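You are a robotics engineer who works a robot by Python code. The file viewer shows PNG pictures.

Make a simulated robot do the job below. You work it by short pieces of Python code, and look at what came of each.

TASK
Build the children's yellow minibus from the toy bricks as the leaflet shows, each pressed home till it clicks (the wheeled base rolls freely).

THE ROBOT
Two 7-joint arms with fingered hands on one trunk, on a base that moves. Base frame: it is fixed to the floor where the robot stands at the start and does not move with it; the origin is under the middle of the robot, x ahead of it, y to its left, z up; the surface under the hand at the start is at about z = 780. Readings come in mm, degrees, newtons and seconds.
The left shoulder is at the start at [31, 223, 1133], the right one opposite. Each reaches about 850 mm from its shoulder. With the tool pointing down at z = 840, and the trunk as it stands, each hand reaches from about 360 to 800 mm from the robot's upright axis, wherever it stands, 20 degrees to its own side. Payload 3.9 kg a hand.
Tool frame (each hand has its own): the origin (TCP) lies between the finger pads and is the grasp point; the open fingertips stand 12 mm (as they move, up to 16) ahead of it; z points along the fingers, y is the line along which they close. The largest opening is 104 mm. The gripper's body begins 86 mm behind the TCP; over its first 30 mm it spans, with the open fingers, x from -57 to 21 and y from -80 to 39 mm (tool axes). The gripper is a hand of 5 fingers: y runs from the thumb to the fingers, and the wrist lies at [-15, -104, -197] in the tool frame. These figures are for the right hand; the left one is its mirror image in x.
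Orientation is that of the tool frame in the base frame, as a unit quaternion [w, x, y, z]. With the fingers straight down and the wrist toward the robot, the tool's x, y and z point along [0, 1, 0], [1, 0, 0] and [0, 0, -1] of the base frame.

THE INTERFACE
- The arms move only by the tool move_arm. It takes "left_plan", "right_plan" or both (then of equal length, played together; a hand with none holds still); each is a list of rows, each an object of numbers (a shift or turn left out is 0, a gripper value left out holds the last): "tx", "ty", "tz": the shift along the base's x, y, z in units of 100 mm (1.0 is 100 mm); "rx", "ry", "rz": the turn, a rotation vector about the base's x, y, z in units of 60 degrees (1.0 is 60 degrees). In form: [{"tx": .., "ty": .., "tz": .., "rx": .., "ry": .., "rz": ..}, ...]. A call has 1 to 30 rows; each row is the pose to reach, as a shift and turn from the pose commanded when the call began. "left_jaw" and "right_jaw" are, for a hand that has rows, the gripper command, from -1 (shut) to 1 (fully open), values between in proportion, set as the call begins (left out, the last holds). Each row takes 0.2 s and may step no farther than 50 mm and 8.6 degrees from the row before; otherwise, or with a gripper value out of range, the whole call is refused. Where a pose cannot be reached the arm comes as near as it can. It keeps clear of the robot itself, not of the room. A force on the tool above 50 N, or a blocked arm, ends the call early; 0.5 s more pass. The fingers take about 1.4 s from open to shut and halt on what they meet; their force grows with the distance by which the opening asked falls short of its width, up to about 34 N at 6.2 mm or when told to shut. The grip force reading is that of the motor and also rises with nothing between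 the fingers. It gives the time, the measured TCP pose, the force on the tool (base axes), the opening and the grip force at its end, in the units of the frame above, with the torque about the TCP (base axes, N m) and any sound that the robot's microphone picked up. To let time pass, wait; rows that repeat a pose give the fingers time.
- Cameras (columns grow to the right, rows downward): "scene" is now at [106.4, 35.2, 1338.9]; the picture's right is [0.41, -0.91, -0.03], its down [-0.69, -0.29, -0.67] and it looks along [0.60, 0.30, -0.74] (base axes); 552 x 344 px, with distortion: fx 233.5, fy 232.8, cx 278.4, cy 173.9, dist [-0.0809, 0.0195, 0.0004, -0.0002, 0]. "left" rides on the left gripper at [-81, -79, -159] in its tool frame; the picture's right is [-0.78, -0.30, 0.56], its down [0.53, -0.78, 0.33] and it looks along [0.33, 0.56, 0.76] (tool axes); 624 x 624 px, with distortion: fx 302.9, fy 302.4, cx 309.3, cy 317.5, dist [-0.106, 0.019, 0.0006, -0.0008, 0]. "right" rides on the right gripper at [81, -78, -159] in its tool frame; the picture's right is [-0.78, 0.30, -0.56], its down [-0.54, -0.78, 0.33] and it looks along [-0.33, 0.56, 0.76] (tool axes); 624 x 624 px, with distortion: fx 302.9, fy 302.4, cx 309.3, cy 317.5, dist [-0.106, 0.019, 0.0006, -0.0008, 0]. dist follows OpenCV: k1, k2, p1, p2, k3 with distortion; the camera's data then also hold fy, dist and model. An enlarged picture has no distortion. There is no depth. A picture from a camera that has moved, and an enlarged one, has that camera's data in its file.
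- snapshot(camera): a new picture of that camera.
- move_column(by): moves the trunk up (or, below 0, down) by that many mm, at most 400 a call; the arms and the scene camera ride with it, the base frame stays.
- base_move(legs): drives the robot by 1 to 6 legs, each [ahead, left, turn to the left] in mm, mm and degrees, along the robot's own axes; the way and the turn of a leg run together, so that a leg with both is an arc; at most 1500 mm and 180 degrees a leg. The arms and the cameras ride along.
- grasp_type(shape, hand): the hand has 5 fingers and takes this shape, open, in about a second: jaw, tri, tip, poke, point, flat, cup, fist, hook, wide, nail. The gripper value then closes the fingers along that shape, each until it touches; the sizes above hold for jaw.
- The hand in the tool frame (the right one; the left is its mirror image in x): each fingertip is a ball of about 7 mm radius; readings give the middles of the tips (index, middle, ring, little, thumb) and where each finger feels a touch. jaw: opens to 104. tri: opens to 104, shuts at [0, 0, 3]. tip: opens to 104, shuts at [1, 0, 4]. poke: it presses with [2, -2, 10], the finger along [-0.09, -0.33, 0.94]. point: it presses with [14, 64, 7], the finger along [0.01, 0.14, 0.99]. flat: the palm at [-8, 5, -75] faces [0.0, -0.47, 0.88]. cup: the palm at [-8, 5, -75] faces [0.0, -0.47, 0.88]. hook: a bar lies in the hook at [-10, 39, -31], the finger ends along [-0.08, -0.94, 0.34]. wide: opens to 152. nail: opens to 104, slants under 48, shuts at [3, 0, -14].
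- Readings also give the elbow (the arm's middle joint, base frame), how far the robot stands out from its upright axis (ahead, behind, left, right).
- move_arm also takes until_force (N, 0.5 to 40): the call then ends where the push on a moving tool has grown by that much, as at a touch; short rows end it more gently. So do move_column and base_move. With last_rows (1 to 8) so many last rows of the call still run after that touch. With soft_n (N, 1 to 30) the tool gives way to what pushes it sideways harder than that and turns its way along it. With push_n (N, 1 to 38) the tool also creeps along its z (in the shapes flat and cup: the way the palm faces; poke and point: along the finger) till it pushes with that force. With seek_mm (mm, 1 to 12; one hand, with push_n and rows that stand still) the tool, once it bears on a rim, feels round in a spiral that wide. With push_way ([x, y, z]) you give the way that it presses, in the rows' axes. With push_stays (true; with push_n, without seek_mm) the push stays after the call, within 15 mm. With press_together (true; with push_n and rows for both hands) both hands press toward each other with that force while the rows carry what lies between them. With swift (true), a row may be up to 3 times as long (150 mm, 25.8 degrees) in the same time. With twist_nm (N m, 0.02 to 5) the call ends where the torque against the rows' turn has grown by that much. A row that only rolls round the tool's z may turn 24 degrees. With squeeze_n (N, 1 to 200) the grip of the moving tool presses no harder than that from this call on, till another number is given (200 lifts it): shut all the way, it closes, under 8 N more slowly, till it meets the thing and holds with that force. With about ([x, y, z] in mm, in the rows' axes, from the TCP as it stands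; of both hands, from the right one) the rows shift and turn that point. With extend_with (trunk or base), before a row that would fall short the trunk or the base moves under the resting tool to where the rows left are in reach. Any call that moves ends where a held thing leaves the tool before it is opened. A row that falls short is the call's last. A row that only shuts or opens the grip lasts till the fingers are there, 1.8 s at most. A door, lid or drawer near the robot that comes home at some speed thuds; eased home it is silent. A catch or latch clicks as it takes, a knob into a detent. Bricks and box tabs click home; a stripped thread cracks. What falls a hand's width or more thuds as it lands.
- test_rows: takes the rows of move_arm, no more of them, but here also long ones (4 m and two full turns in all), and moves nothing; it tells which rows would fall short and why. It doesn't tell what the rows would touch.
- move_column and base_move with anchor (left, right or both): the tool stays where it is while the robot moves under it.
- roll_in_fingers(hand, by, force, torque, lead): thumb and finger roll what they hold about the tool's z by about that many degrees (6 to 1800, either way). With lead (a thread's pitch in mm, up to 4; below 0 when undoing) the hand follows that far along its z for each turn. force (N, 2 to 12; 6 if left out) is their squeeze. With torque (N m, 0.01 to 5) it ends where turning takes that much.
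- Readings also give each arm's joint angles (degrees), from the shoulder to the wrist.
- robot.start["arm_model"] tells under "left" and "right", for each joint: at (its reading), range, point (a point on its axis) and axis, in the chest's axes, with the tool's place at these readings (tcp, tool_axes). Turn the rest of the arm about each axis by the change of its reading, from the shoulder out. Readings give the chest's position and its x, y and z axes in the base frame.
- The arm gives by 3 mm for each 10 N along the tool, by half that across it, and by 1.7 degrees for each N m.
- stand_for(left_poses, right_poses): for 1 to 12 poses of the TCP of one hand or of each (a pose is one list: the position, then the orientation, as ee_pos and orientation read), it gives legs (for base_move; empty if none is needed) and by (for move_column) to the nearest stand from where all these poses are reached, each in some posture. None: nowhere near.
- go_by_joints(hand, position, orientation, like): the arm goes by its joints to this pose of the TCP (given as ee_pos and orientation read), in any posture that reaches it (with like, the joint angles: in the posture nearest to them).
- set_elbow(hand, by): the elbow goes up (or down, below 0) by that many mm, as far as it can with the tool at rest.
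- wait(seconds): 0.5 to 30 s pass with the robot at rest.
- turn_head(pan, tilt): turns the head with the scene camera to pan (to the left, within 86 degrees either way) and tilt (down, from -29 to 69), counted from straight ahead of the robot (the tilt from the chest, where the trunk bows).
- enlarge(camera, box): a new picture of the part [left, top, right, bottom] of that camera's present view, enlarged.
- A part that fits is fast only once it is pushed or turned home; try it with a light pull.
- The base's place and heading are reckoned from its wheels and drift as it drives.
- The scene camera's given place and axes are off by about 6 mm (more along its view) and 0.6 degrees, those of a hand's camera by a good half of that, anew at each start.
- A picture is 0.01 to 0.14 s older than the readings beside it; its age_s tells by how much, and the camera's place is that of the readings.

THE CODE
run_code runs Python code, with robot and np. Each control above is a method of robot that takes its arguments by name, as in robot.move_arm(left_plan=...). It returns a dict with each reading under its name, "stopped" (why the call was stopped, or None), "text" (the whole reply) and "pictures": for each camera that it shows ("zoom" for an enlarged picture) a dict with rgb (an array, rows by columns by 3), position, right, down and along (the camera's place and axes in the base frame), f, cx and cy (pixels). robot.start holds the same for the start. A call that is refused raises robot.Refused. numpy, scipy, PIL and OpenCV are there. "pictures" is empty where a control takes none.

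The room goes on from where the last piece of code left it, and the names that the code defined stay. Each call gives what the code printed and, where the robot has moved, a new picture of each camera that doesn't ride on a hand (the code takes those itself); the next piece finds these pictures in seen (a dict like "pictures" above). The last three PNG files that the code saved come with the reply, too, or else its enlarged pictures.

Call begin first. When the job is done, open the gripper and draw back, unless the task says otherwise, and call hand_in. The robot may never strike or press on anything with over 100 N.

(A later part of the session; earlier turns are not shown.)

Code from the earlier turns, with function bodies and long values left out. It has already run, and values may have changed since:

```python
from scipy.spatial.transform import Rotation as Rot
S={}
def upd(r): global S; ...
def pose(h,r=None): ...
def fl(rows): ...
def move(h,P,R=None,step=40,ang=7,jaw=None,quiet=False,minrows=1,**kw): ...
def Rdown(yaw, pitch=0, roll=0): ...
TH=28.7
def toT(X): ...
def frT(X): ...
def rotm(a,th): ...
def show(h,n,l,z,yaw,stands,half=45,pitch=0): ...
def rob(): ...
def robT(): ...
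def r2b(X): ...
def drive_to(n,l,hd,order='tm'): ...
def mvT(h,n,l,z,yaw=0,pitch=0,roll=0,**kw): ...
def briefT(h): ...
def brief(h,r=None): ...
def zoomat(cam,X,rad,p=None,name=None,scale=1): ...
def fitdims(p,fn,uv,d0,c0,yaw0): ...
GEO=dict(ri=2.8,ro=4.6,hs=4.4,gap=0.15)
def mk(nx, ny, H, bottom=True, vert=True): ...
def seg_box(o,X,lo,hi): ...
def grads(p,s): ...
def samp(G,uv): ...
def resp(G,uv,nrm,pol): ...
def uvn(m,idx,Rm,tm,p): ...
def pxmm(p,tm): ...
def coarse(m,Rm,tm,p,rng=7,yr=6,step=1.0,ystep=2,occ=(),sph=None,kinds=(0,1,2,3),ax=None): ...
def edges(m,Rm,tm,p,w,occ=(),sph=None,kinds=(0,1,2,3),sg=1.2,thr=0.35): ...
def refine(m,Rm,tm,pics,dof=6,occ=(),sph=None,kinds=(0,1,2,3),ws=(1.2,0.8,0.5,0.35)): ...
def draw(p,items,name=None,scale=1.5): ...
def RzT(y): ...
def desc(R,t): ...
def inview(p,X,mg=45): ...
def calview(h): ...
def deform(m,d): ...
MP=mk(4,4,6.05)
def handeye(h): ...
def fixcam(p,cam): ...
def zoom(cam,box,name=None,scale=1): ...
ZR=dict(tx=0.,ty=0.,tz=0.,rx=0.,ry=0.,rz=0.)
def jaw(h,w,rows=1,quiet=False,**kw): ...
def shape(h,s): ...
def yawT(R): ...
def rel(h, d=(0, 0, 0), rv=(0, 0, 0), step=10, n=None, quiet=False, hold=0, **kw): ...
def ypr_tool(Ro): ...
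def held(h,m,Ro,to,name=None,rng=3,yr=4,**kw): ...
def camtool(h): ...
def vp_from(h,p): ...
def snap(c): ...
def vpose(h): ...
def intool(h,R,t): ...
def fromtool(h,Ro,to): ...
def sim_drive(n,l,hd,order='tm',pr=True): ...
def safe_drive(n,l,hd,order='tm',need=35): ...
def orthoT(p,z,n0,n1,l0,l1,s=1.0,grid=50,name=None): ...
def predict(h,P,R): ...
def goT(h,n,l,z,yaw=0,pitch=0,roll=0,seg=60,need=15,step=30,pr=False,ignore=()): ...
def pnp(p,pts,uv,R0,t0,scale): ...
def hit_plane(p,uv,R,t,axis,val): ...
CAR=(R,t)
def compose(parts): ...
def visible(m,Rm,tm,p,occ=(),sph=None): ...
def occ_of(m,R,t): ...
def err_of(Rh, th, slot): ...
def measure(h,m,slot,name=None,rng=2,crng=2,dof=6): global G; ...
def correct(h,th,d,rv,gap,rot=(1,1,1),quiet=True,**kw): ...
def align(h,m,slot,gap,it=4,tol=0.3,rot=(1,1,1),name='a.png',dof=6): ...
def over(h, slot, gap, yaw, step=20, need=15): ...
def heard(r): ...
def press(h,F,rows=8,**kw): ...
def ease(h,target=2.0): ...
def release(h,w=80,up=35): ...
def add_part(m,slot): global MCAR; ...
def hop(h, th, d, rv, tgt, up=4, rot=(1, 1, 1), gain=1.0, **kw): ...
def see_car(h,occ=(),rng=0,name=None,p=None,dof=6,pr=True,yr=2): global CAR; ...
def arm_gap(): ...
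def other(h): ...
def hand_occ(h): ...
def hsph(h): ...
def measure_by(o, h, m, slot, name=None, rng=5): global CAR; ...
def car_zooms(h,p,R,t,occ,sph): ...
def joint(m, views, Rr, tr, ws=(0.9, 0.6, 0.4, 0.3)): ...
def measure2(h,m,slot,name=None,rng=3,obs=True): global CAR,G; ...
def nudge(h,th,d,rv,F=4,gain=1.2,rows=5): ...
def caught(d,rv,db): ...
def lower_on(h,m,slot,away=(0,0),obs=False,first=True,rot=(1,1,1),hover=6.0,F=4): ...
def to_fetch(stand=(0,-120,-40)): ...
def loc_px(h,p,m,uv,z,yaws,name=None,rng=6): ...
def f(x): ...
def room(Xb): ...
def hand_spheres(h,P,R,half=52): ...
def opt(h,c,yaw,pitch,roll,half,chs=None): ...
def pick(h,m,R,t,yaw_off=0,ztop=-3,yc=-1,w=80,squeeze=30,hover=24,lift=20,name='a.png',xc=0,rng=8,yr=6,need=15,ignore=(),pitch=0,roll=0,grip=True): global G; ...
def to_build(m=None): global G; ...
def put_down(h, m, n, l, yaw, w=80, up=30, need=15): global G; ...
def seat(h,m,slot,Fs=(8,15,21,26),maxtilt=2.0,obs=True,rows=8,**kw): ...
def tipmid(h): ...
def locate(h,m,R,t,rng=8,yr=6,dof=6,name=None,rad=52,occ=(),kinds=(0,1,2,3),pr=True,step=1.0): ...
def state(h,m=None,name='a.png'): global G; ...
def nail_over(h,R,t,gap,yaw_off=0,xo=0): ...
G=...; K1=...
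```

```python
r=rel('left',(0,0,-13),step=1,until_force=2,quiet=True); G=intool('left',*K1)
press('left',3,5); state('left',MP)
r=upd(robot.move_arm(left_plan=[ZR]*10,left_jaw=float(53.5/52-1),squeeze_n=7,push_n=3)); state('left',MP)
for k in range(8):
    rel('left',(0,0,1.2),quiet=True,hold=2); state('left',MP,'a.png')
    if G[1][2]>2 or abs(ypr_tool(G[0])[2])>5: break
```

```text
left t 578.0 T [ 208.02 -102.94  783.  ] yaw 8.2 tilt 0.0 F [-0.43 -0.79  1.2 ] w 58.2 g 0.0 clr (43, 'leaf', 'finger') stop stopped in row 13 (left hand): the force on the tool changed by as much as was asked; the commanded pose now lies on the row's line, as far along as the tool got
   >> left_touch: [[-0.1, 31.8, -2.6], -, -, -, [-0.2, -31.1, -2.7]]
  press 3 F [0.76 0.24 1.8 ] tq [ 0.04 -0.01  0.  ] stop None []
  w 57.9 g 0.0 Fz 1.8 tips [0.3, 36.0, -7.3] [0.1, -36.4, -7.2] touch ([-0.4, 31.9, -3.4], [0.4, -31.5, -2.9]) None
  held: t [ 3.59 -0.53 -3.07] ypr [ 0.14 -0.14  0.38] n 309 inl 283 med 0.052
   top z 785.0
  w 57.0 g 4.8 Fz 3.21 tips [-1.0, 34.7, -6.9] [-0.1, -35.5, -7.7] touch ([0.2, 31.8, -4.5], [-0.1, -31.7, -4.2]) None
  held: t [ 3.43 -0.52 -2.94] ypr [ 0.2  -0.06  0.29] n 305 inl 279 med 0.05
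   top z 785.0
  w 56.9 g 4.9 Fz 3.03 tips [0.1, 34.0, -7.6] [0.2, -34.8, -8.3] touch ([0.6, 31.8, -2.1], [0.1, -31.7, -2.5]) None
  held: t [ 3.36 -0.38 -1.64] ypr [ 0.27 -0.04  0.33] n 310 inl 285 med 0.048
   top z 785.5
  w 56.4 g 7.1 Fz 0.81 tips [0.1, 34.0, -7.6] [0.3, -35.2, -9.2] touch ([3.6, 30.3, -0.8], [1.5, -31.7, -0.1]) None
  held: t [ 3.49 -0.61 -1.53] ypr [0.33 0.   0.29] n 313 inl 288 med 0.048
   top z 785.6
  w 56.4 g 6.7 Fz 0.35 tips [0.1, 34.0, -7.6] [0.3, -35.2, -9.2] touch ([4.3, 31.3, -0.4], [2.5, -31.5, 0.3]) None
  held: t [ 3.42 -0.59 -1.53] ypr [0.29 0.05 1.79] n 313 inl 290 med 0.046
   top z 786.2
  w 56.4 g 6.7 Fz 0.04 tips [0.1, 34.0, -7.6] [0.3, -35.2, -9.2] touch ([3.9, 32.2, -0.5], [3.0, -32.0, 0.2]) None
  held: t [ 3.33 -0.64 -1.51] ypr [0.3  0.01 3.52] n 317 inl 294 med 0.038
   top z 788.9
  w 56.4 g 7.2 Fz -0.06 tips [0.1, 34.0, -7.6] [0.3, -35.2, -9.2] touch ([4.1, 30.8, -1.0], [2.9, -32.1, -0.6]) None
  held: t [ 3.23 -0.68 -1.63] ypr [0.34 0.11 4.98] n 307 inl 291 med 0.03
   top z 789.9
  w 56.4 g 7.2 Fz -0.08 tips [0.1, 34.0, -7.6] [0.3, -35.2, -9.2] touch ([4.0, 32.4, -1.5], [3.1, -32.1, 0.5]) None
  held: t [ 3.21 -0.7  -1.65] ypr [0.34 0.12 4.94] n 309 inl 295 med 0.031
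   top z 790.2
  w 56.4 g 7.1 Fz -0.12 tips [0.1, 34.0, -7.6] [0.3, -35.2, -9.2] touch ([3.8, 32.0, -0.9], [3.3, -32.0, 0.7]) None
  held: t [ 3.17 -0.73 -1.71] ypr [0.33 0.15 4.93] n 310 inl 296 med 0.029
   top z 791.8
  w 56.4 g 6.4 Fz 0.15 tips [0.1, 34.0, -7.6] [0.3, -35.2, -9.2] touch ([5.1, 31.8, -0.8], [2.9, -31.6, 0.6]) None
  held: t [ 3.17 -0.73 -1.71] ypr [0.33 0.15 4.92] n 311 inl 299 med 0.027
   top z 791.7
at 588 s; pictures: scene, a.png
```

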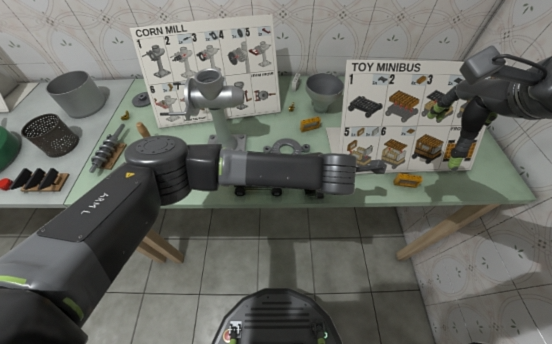

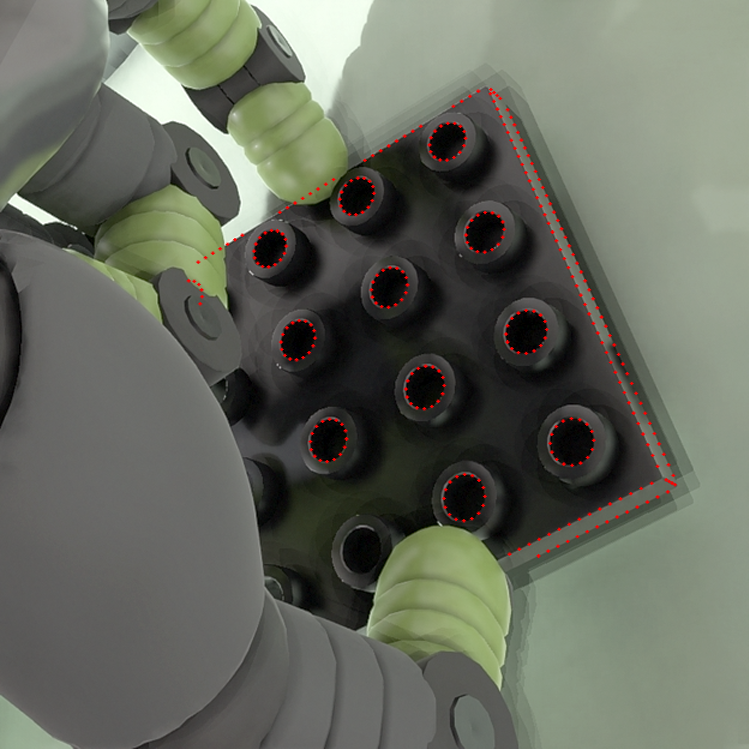

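```python
def goR(h,P,R,seg=60,need=15,step=15):
    p0_,R0=pose(h); rv=Rot.from_matrix(R@R0.T).as_rotvec(); k=int(max(1,np.ceil(np.linalg.norm(P-p0_)/seg),np.ceil(np.degrees(np.linalg.norm(rv))/25)))
    for j in range(1,k+1):
        Pj=p0_+(P-p0_)*j/k; Rj=Rot.from_rotvec(rv*j/k).as_matrix()@R0; c,e,q=predict(h,Pj,Rj)
        if c[0][0]<need: print('  HALT',c[:2]); return False
        r=move(h,Pj,Rj,step=step,ang=4,quiet=True)
        if r['stopped'] or 'out of reach' in r['text']: brief(h); return False
    brief(h); return True
def over(h,slot,gap,yaw,step=15,need=15):
    R,t=CAR; Rt=Rdown(yaw+TH); best=None
    for k in range(4):
        Rk=RzT(yawT(R)+slot[3]+90*k)@G[0].T; e=Rot.from_matrix(Rk@Rt.T).magnitude()
        if best is None or e<best[0]: best=(e,Rk)
    Rk=best[1]; P=t+R@(np.array(slot[:3],float)+[0,0,gap])-Rk@G[1]
    return goR(h,P,Rk,step=step,need=need)
rel('left',(0,0,20),step=4,quiet=True); state('left',MP)
rel('left',(0,0,50),step=8,quiet=True); state('left',MP)
slot=np.array([32,0,25.6,0.])
if abs(G[1][2])<4:
    over('left',slot,25,0,step=10); state('left',MP)
    measure2('left',MP,slot,obs=False,rng=5,name='a.png');
```

```text
w 56.4 g 6.7 Fz -0.4 tips [0.1, 34.0, -7.6] [0.3, -35.2, -9.2] touch ([5.4, 31.9, -0.8], [3.0, -31.4, -0.4]) None
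  held: t [ 3.16 -0.71 -1.68] ypr [0.33 0.1  5.08] n 308 inl 298 med 0.027
   top z 812.6
  w 56.4 g 7.5 Fz -0.5 tips [0.1, 34.0, -7.6] [0.3, -35.2, -9.2] touch ([5.2, 31.6, -0.5], [2.6, -31.9, -0.1]) None
  held: t [ 3.16 -0.69 -1.64] ypr [0.35 0.08 5.61] n 316 inl 307 med 0.031
   top z 861.3
left t 594.5 T [216.84  17.29 860.6 ] yaw -1.4 tilt 5.2 F [-0.05  0.94  0.  ] w 56.3 g 6.8 clr (86, 'mill', 'hand') stop None
   >> left_touch: [[4.7, 30.9, -0.6], -, -, -, [1.0, -31.8, 1.4]]
  w 56.3 g 6.8 Fz 0.0 tips [-0.5, 32.8, -8.4] [-1.0, -35.1, -7.3] touch ([4.7, 30.9, -0.6], [1.0, -31.8, 1.4]) None
  held: t [ 2.84 -1.3  -1.76] ypr [ 1.48 -1.18  6.2 ] n 316 inl 305 med 0.037
   top z 861.1
  err bottom xy [-0.38 -2.35] gap 24.41 rot [1.23 1.16 1.37] | [[[306, 316], [381, 401]]] | car T [220.53  51.46 811.03] ypr [-91.42  -0.05  -0.05] | G [ 2.85 -1.29 -1.74]
at 595 s; pictures: scene, a.png
```

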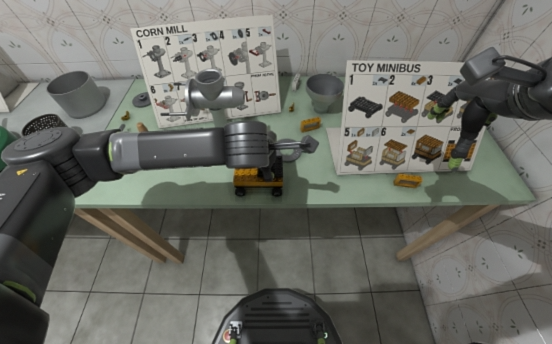

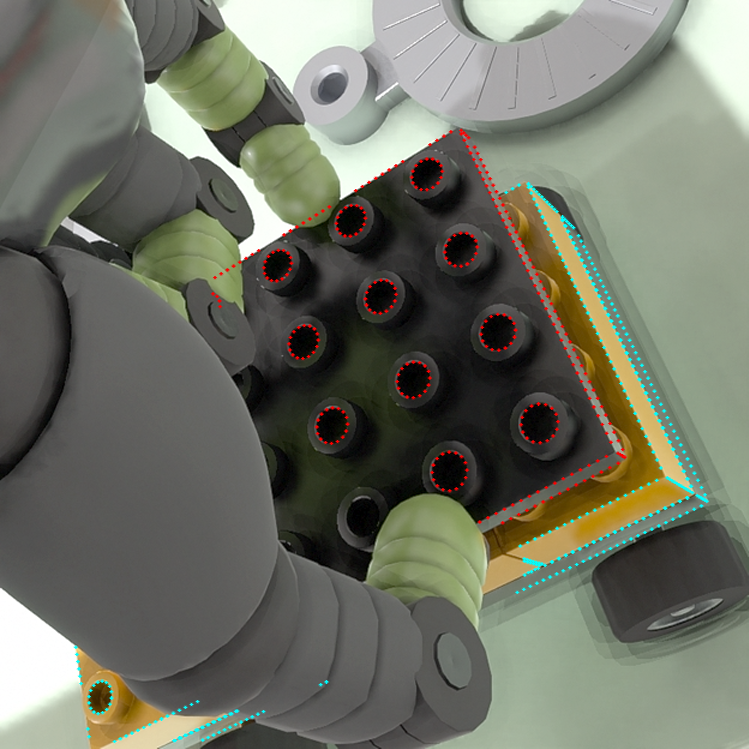

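```python
print(lower_on('left',MP,slot,first=False,hover=6.5,F=3)); state('left')
```

```text
err bottom xy [-0.39 -2.33] gap 24.40 rot [1.22 1.15 1.37] | [[[307, 315], [374, 401]]] | car T [220.53  51.45 811.04] ypr [-91.43  -0.05  -0.04] | G [ 2.85 -1.28 -1.74]
  err bottom xy [-0.79  0.92] gap 10.65 rot [-0.17 -0.04 -1.5 ] | [[[294, 313], [426, 450]]] | car T [221.05  50.6  811.33] ypr [-91.43  -0.14  -0.06] | G [ 3.17 -1.16 -1.72]
  err bottom xy [ 0.19 -0.09] gap 5.84 rot [ 0.17  0.3  -0.24] | [[[301, 315], [392, 416]]] | car T [220.7   51.13 811.62] ypr [-91.32  -0.07  -0.17] | G [ 3.16 -1.19 -1.74]
left t 599.5 T [219.92  17.09 839.5 ] yaw -2.0 tilt 6.7 F [-0.08  0.27 -0.4 ] w 56.3 g 7.1 clr (88, 'mill', 'hand') stop stopped in row 7 (left hand): the force on the tool changed by as much as was asked; the commanded pose now lies on the row's line, as far along as the tool got
   >> left_touch: [[5.0, 30.9, -0.9], -, -, -, [2.8, -32.6, 0.8]]
  err bottom xy [ 0.02 -0.03] gap 3.42 rot [0.21 0.12 0.04] | [[[303, 316], [354, 377]]] | car T [221.11  52.45 810.86] ypr [-91.5   -0.06  -0.11] | G [ 3.3  -0.98 -1.75]
True
  w 56.3 g 7.1 Fz -0.4 tips [0.4, 33.5, -7.9] [-0.1, -35.5, -7.6] touch ([5.0, 30.9, -0.9], [2.8, -32.6, 0.8]) stopped in row 7 (left hand): the force on the tool changed by as much
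at 600 s; pictures: scene, a.png
```

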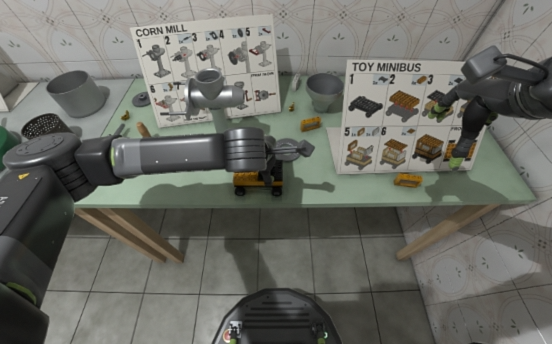

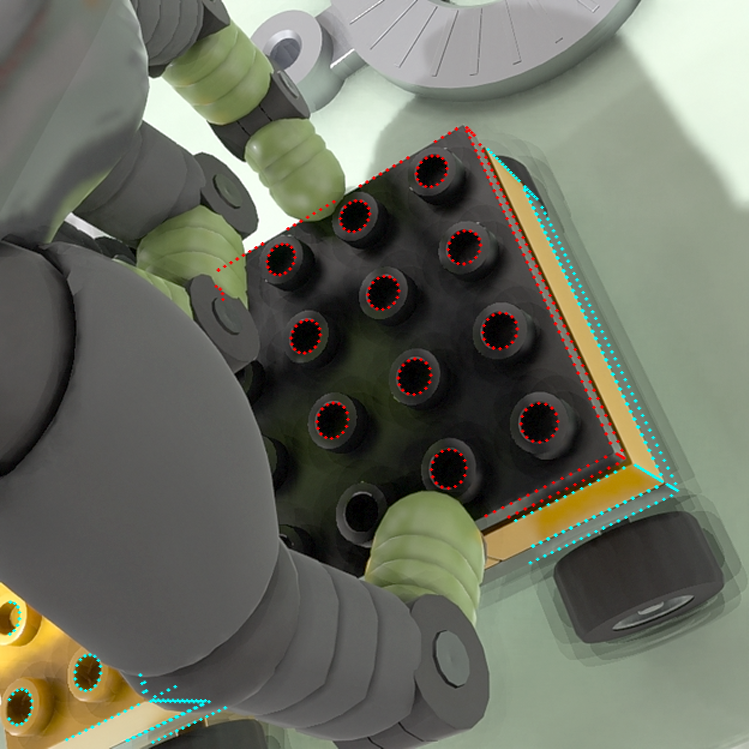

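```python
press('left',8,8,push_way=[0,0,-1]); measure2('left',MP,slot,obs=False); ease('left')
jaw('left',62,quiet=True); rel('left',(0,0,30),step=5,quiet=True)
shape('left','tri'); jaw('left',60,quiet=True,squeeze_n=200)
def check_part(h,m,slot,gap=3.3,name='a.png',obs=False):
    global G
    R,t=CAR; G=intool(h,R@rotm([0,0,1],np.radians(slot[3])),t+R@(slot[:3]+[0,0,gap])); return measure2(h,m,slot,obs=obs,name=name,rng=4)
check_part('left',MP,slot);
```

```text
press 8 F [-0.14 -0.13  6.82] tq [ 0.01 -0.    0.04] stop None []
  err bottom xy [-0.01 -0.03] gap 3.34 rot [0.17 0.02 0.03] | [[[308, 319], [343, 376]]] | car T [221.69  50.94 810.68] ypr [-91.45  -0.05  -0.02] | G [ 3.23 -0.98 -2.31]
  eased to 3.37
  err bottom xy [-0.03  0.02] gap 3.07 rot [-0.49  0.4   0.12] | [[[376, 389], [334, 370]]] | car T [220.62  51.36 811.85] ypr [-91.92  -0.05  -0.07] | G [ 4.96 -0.82 26.34]
at 609 s; pictures: scene, a.png
```

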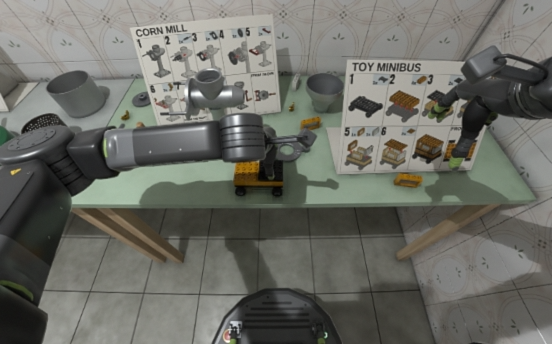

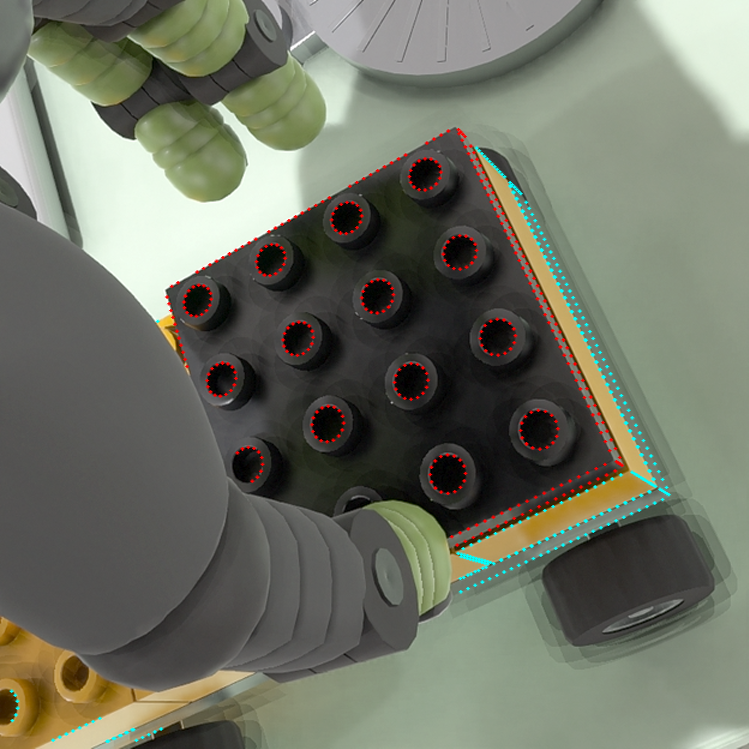

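```python
def tips_over(h,slot,ztop,gap=8,yaw=None,pitch=-2,dx=0,dy=0):
    R,t=CAR; yw=yawT(R)+90 if yaw is None else yaw; Rt=Rdown(yw+TH,pitch)
    P=t+R@np.array([slot[0]+dx,slot[1]+dy,ztop+GEO['hs']+gap])-Rt@[0,-0.5,12]
    P0,R0=vpose(h); return rel(h,toT(P-P0),toT(Rot.from_matrix(Rt@R0.T).as_rotvec(degrees=True)),step=10,quiet=True,until_force=4)
jaw('left',34,quiet=True)
tips_over('left',slot,25.6+3.3); check_part('left',MP,slot)
tips_over('left',slot,25.6+3.3,gap=3)
rel('left',(0,0,-10),step=1,until_force=3,quiet=True); print(S.get('left_touch'))
for F in (15,28,38):
    r=press('left',F,10,push_way=[0,0,-1]); print(S.get('left_touch')); Rh,th,d,rv,db=check_part('left',MP,slot,gap=2)
    if heard(r) or r['stopped']: break
```

```text
err bottom xy [ 0.11 -0.13] gap 3.57 rot [-0.6   0.11  0.07] | [[[380, 403], [668, 736]]] | car T [220.22  50.14 812.6 ] ypr [-91.71   0.13  -0.06] | G [ 0.81 -0.16 24.2 ]
left t 612.8 T [219.23  18.95 857.8 ] yaw -1.4 tilt 1.9 F [ 0.33 -0.64  0.9 ] w 34.8 g 0.0 clr (85, 'mill', 'hand') stop stopped in row 6 (left hand): the force on the tool changed by as much as was asked; the commanded pose now lies on the row's line, as far along as the tool got
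   >> left_touch: [[-12.1, 25.3, 12.0], -, -, -, -]
[[-12.1, 25.3, 12.0], None, None, None, None]
  press 15 F [ 0.42 -0.04 12.93] tq [-0.06 -0.23  0.  ] stop None []
[[-10.0, 23.7, 11.3], [9.8, 21.5, 10.9], None, None, [4.4, -27.0, 12.0]]
  err bottom xy [ 0.09 -0.12] gap 3.29 rot [-1.    0.31  0.1 ] | [[[363, 377], [674, 751]]] | car T [220.6   49.76 812.09] ypr [-91.75   0.06  -0.03] | G [-0.77 -1.2  16.  ]
  press 28 F [-1.76  0.2  26.19] tq [ 0.06 -0.04 -0.02] stop None []
[[-10.1, 25.0, 11.9], [11.0, 21.8, 12.4], None, None, [3.7, -27.8, 11.0]]
  err bottom xy [ 0.07 -0.1 ] gap 2.74 rot [-1.39  0.1   0.05] | [[[356, 372], [659, 711]]] | car T [219.86  48.77 811.05] ypr [-91.77   0.03   0.03] | G [ 0.06 -1.14 15.82]
  press 38 F [-1.92  0.28 35.79] tq [ 0.05 -0.11 -0.07] stop None []
[[-9.7, 25.6, 12.5], [10.9, 22.3, 12.7], None, None, [3.0, -28.3, 11.5]]
  err bottom xy [ 0.1  -0.14] gap 0.56 rot [-0.89  0.04  0.02] | [[[292, 347], [588, 635]]] | car T [220.26  46.65 811.67] ypr [-91.71  -0.08  -0.13] | G [-0.39 -2.01 15.81]
at 620 s; pictures: scene, a.png
```

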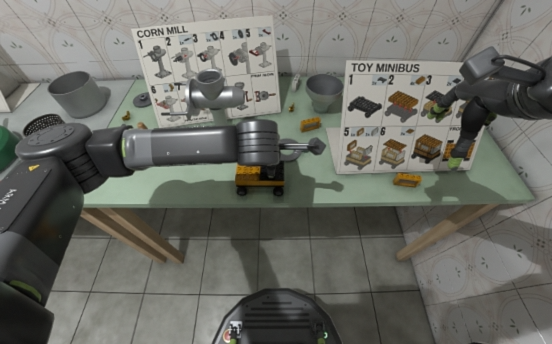

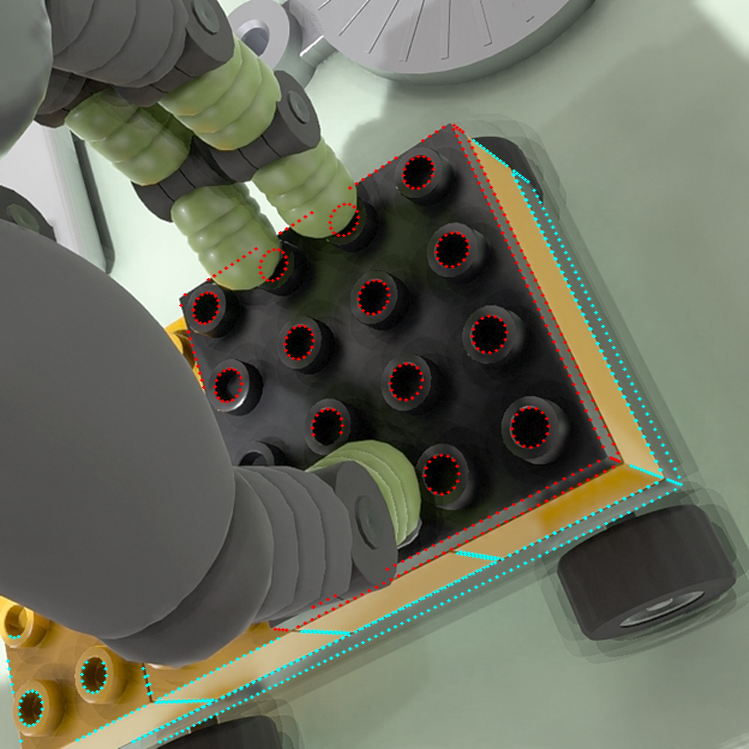

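```python
r=press('left',38,8,push_way=[0,0,-1])
if not heard(r):
    Rh,th,d,rv,db=check_part('left',MP,slot,gap=0.5)
    w=frT([0,-1.0,0])*-1   # see sign below
    P,Rn=vpose('left'); Rt=Rn@Rot.from_euler('x',1.2,degrees=True).as_matrix(); w=Rot.from_matrix(Rt@Rn.T).as_rotvec(degrees=True); print('thumb dz',((Rt-Rn)@[0,-24,12])[2])
    rows=[dict(tx=0,ty=0,tz=0,rx=w[0]/60*k,ry=w[1]/60*k,rz=w[2]/60*k) for k in (0.3,0.6,1,1,1,1,1,1)]
    r=upd(robot.move_arm(left_plan=fl(rows),push_n=38,push_way=[0,0,-1],about=[float(x) for x in Rn@[0,0,12]])); print(r['left_force'],r['stopped'],heard(r))
Rh,th,d,rv,db=check_part('left',MP,slot,gap=0.3)
```

```text
press 38 F [-1.87  0.39 37.71] tq [ 0.15  0.01 -0.1 ] stop None []
  err bottom xy [ 0.18 -0.3 ] gap 0.61 rot [-0.74  0.03  0.06] | [[[303, 373], [588, 645]]] | car T [220.37  47.62 811.65] ypr [-91.7   -0.05  -0.15] | G [ 0.17 -1.98 15.48]
thumb dz 0.5073942357231316
[1.5, 0.1, 0.5] stopped in row 3 (left hand): the held thing left the tool; the commanded pose is now the measured one []
  err bottom xy [ 0.07 -0.15] gap 0.34 rot [-0.58  0.15  0.02] | [[[336, 381], [623, 686]]] | car T [220.29  51.46 811.79] ypr [-91.77   0.04  -0.25] | G [ 0.7  -9.92 12.59]
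at 623 s; pictures: scene, a.png
```

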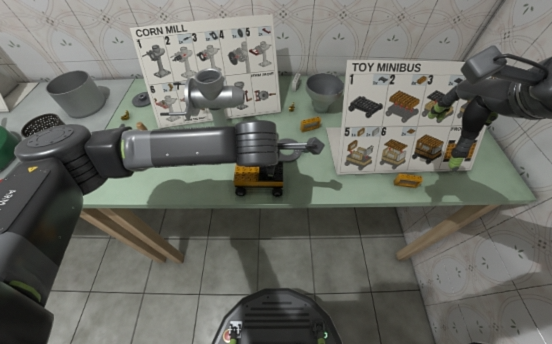

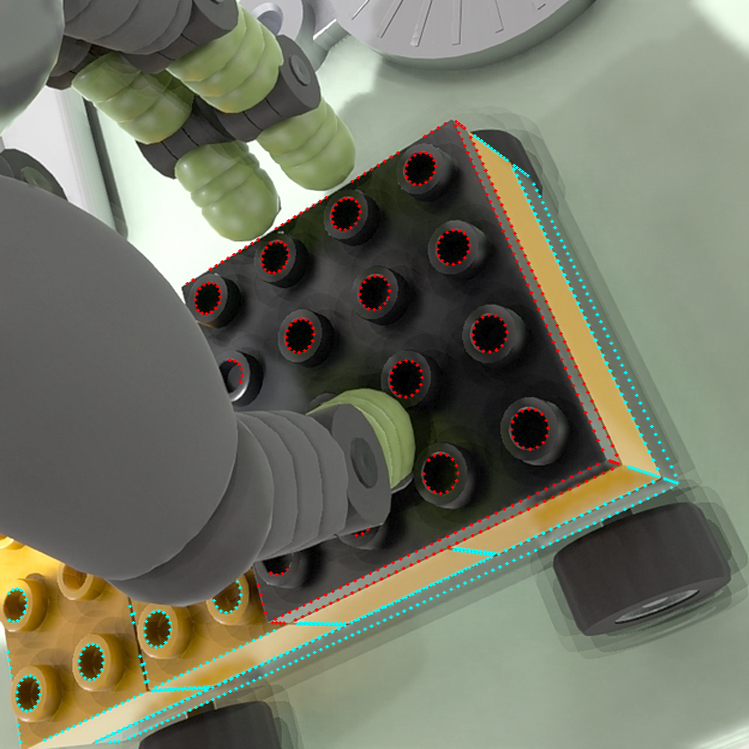

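```python
rel('left',(0,0,30),step=8,quiet=True)
shape('left','poke'); print(S['left_fingertips'],S['left_grip_width'])
def poke_R(h,yaw,lean=1.0):
    a=np.array([-0.09 if h=='right' else 0.09,-0.33,0.94]); a/=np.linalg.norm(a); ax=np.cross(a,[0,0,1.]); ang=np.arcsin(np.linalg.norm(ax))*lean
    return Rdown(yaw+TH)@rotm(ax/np.linalg.norm(ax),ang)
def poke_pt(h): return np.array([2 if h=='right' else -2,-2,10.])
Rt=poke_R('left',-2); print(Rt@[0.09,-0.33,0.94])
tgt=CAR[1]+CAR[0]@[32,-16,25.6+4.3+15]
goR('left',tgt-Rt@poke_pt('left'),Rt)
upd(robot.turn_head(pan=0,tilt=52)); p=snap('left'); zoomat('left',tgt,70,p,'a.png',1.4); zoomat('scene',tgt,70,None,'b.png',1.6); print(S['left_fingertips'])
```

```text
[[-1.8, 4.2, 3.5], [9.2, -3.6, -44.0], [24.2, -6.8, -50.9], [38.1, -9.5, -55.8], [-12.2, 1.2, -36.9]] 0.2
[-0. -0. -1.]
left t 627.1 T [202.84  23.36 867.1 ] yaw -0.9 tilt 20.0 F [ 0.21 -0.46  0.  ] w 0.2 g 0.1 clr (111, 'mill', 'finger') stop None
[[-1.8, 0.2, 2.8], [8.8, -4.1, -46.6], [24.3, -6.8, -54.4], [37.0, -8.8, -62.5], [-6.0, -2.9, -41.3]]
at 628 s; pictures: scene, a.png, b.png
```

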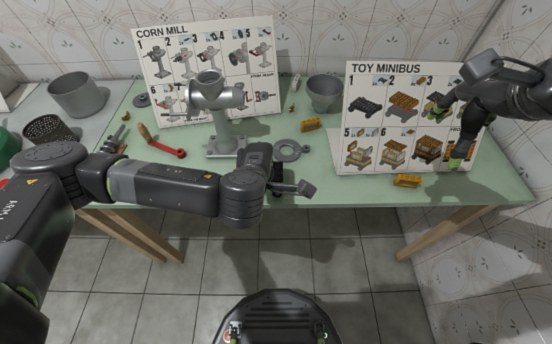

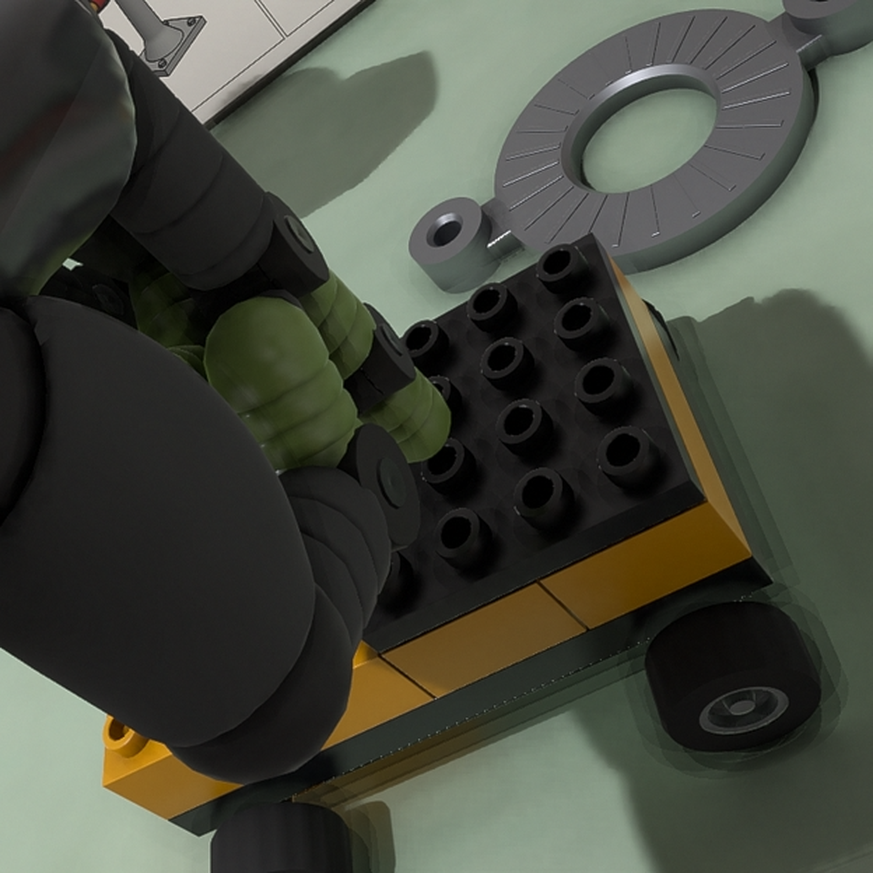

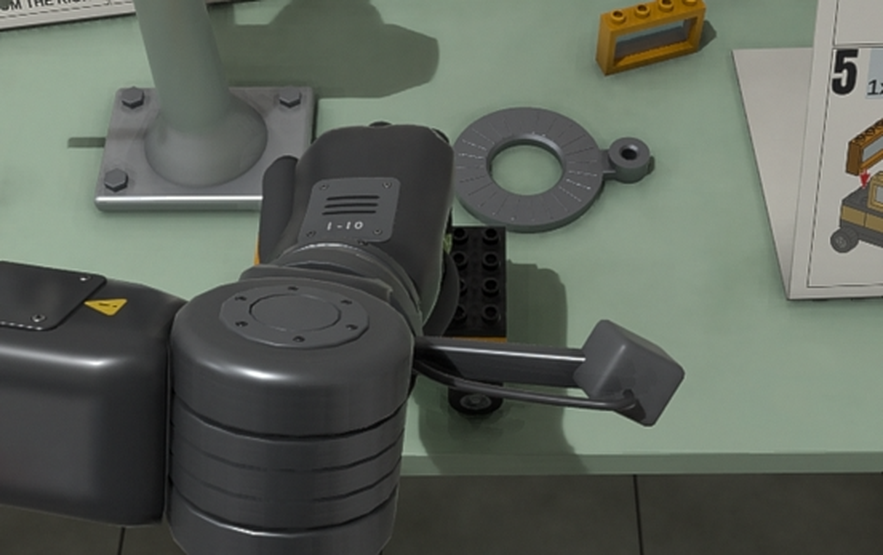

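```python
def poke_at(h,xy,ztop,gap=4):
    P,Rn=vpose(h); c=P+Rn@np.array(S[h+'_fingertips'][0]); tgt=CAR[1]+CAR[0]@[xy[0],xy[1],ztop+GEO['hs']+7+gap]
    return rel(h,toT(tgt-c),step=8,quiet=True,until_force=3)
def tip_in_car(h):
    P,Rn=vpose(h); return CAR[0].T@(P+Rn@np.array(S[h+'_fingertips'][0])-CAR[1])
Rh,th,d,rv,db=check_part('left',MP,slot,gap=0.3)
poke_at('left',(32,-16),25.9); rel('left',(0,0,-12),step=1,until_force=3,quiet=True); print(tip_in_car('left'),S.get('left_touch'))
for F in (12,25,34):
    r=press('left',F,10,push_way=[0,0,-1]); Rh,th,d,rv,db=check_part('left',MP,slot,gap=0.3); print(tip_in_car('left'),S.get('left_touch'))
    if heard(r) or r['stopped']: break
```

```text
err bottom xy [ 0.09 -0.25] gap 0.52 rot [-0.75  0.03  0.04] | [[[292, 342], [438, 548]]] | car T [219.46  49.99 811.06] ypr [-91.79  -0.05   0.  ] | G [-1.9   6.02 33.19]
left t 631.8 T [201.61  19.25 847.7 ] yaw -1.0 tilt 20.0 F [-0.93 -0.86  0.7 ] w 0.2 g 0.1 clr (118, 'mill', 'finger') stop stopped in row 11 (left hand): the force on the tool changed by as much as was asked; the commanded pose now lies on the row's line, as far along as the tool got
   >> left_touch: [[-0.9, 0.2, 7.2], -, -, -, -]
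[ 32.91 -15.24  33.54] [[-0.9, 0.2, 7.2], None, None, None, None]
  press 12 F [-1.61  0.21 10.95] tq [-0.04 -0.06  0.02] stop None []
  err bottom xy [ 0.52 -1.71] gap 1.32 rot [-1.15 -1.01  0.25] | [[[189, 219], [339, 407]]] | car T [219.76  49.3  811.22] ypr [-91.76   0.03   0.12] | G [-1.06 12.46 13.21]
[ 32.28 -15.83  33.03] [[0.6, 3.8, 9.9], None, None, None, None]
  press 25 F [-3.42  0.24 23.02] tq [-0.02 -0.14  0.  ] stop None ['heard: click']
  err bottom xy [ 0.2  -0.65] gap 0.50 rot [-0.24 -0.2   0.15] | [[[230, 252], [331, 396]]] | car T [220.27  48.13 811.03] ypr [-91.77   0.07   0.14] | G [-0.73 13.42 13.8 ]
[ 32.28 -16.04  32.31] [[-0.3, 2.8, 9.8], None, None, None, None]
at 636 s; pictures: scene, a.png
```

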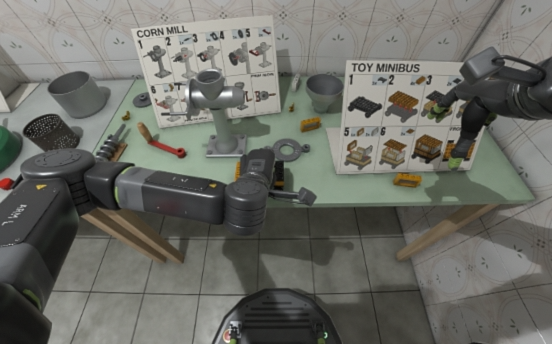

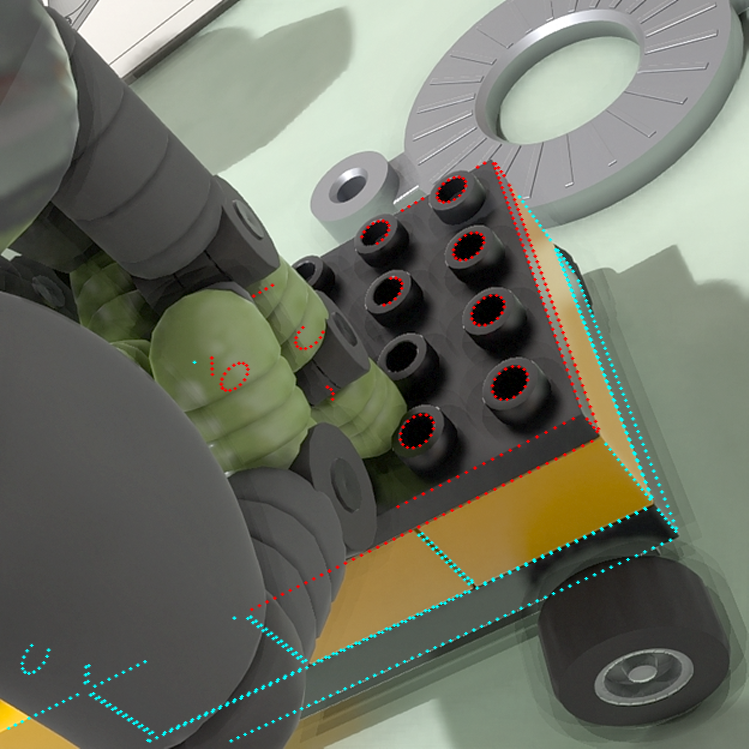

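```python
def poke_press(h,xy,ztop,Fs=(15,30,38),stop_on_click=False,rows=9):
    poke_at(h,xy,ztop,gap=3); rel(h,(0,0,-12),step=1,until_force=3,quiet=True); got=False
    for F in Fs:
        r=press(h,F,rows,push_way=[0,0,-1]); print('     tip',tip_in_car(h)); got|=bool(heard(r))
        if r['stopped'] or (got and stop_on_click): break
    ease(h); rel(h,(0,0,14),step=5,quiet=True); return got
ease('left'); rel('left',(0,0,14),step=5,quiet=True)
see_car('left',[occ_of(MP,CAR[0],CAR[1]+CAR[0]@[32,0,25.6])],rng=4)
poke_press('left',(32,0),25.6,Fs=(20,36))
rel('left',(0,0,25),quiet=True); shape('left','tri'); jaw('left',80,quiet=True)
goT('left',205,70,890,0)
check_part('left',MP,slot,gap=0); add_part(MP,slot); see_car('left',rng=3,name='b.png');
```

```text
eased to 3.46
  car T [220.81  50.7  810.42] ypr [-90.3   -0.04  -0.79] n 485 inl 353 med 0.065
left t 645.6 T [218.7   21.52 846.6 ] yaw -1.0 tilt 19.9 F [ 0.09 -0.05  1.2 ] w 0.2 g 0.1 clr (103, 'mill', 'finger') stop stopped in row 11 (left hand): the force on the tool changed by as much as was asked; the commanded pose now lies on the row's line, as far along as the tool got
   >> left_touch: [[-1.0, -1.3, 6.9], -, -, -, -]
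  press 20 F [-1.47 -0.29 17.13] tq [-0.05 -0.07  0.03] stop None []
     tip [31.84 -0.63 31.45]
  press 36 F [-2.88  0.19 33.39] tq [-0.01 -0.19  0.04] stop None []
     tip [34.36 -1.09 31.44]
  eased to 3.37
left t 659.5 T [207.27  68.93 889.4 ] yaw 0.2 tilt 0.4 F [ 0.13 -0.18  1.3 ] w 81.9 g 0.0 clr (70, 'mill', 'finger') stop None
  err bottom xy [ 0.07 -6.49] gap -0.09 rot [-4.25  0.24  0.06] | [[[166, 230], [615, 648]]] | car T [224.33  53.15 811.99] ypr [-87.61   0.    -0.11] | G [-48.2   12.4   52.12]
  car T [224.3   53.04 812.24] ypr [-87.57   0.02   0.09] n 1664 inl 1409 med 0.064
at 660 s; pictures: scene, a.png, b.png
```

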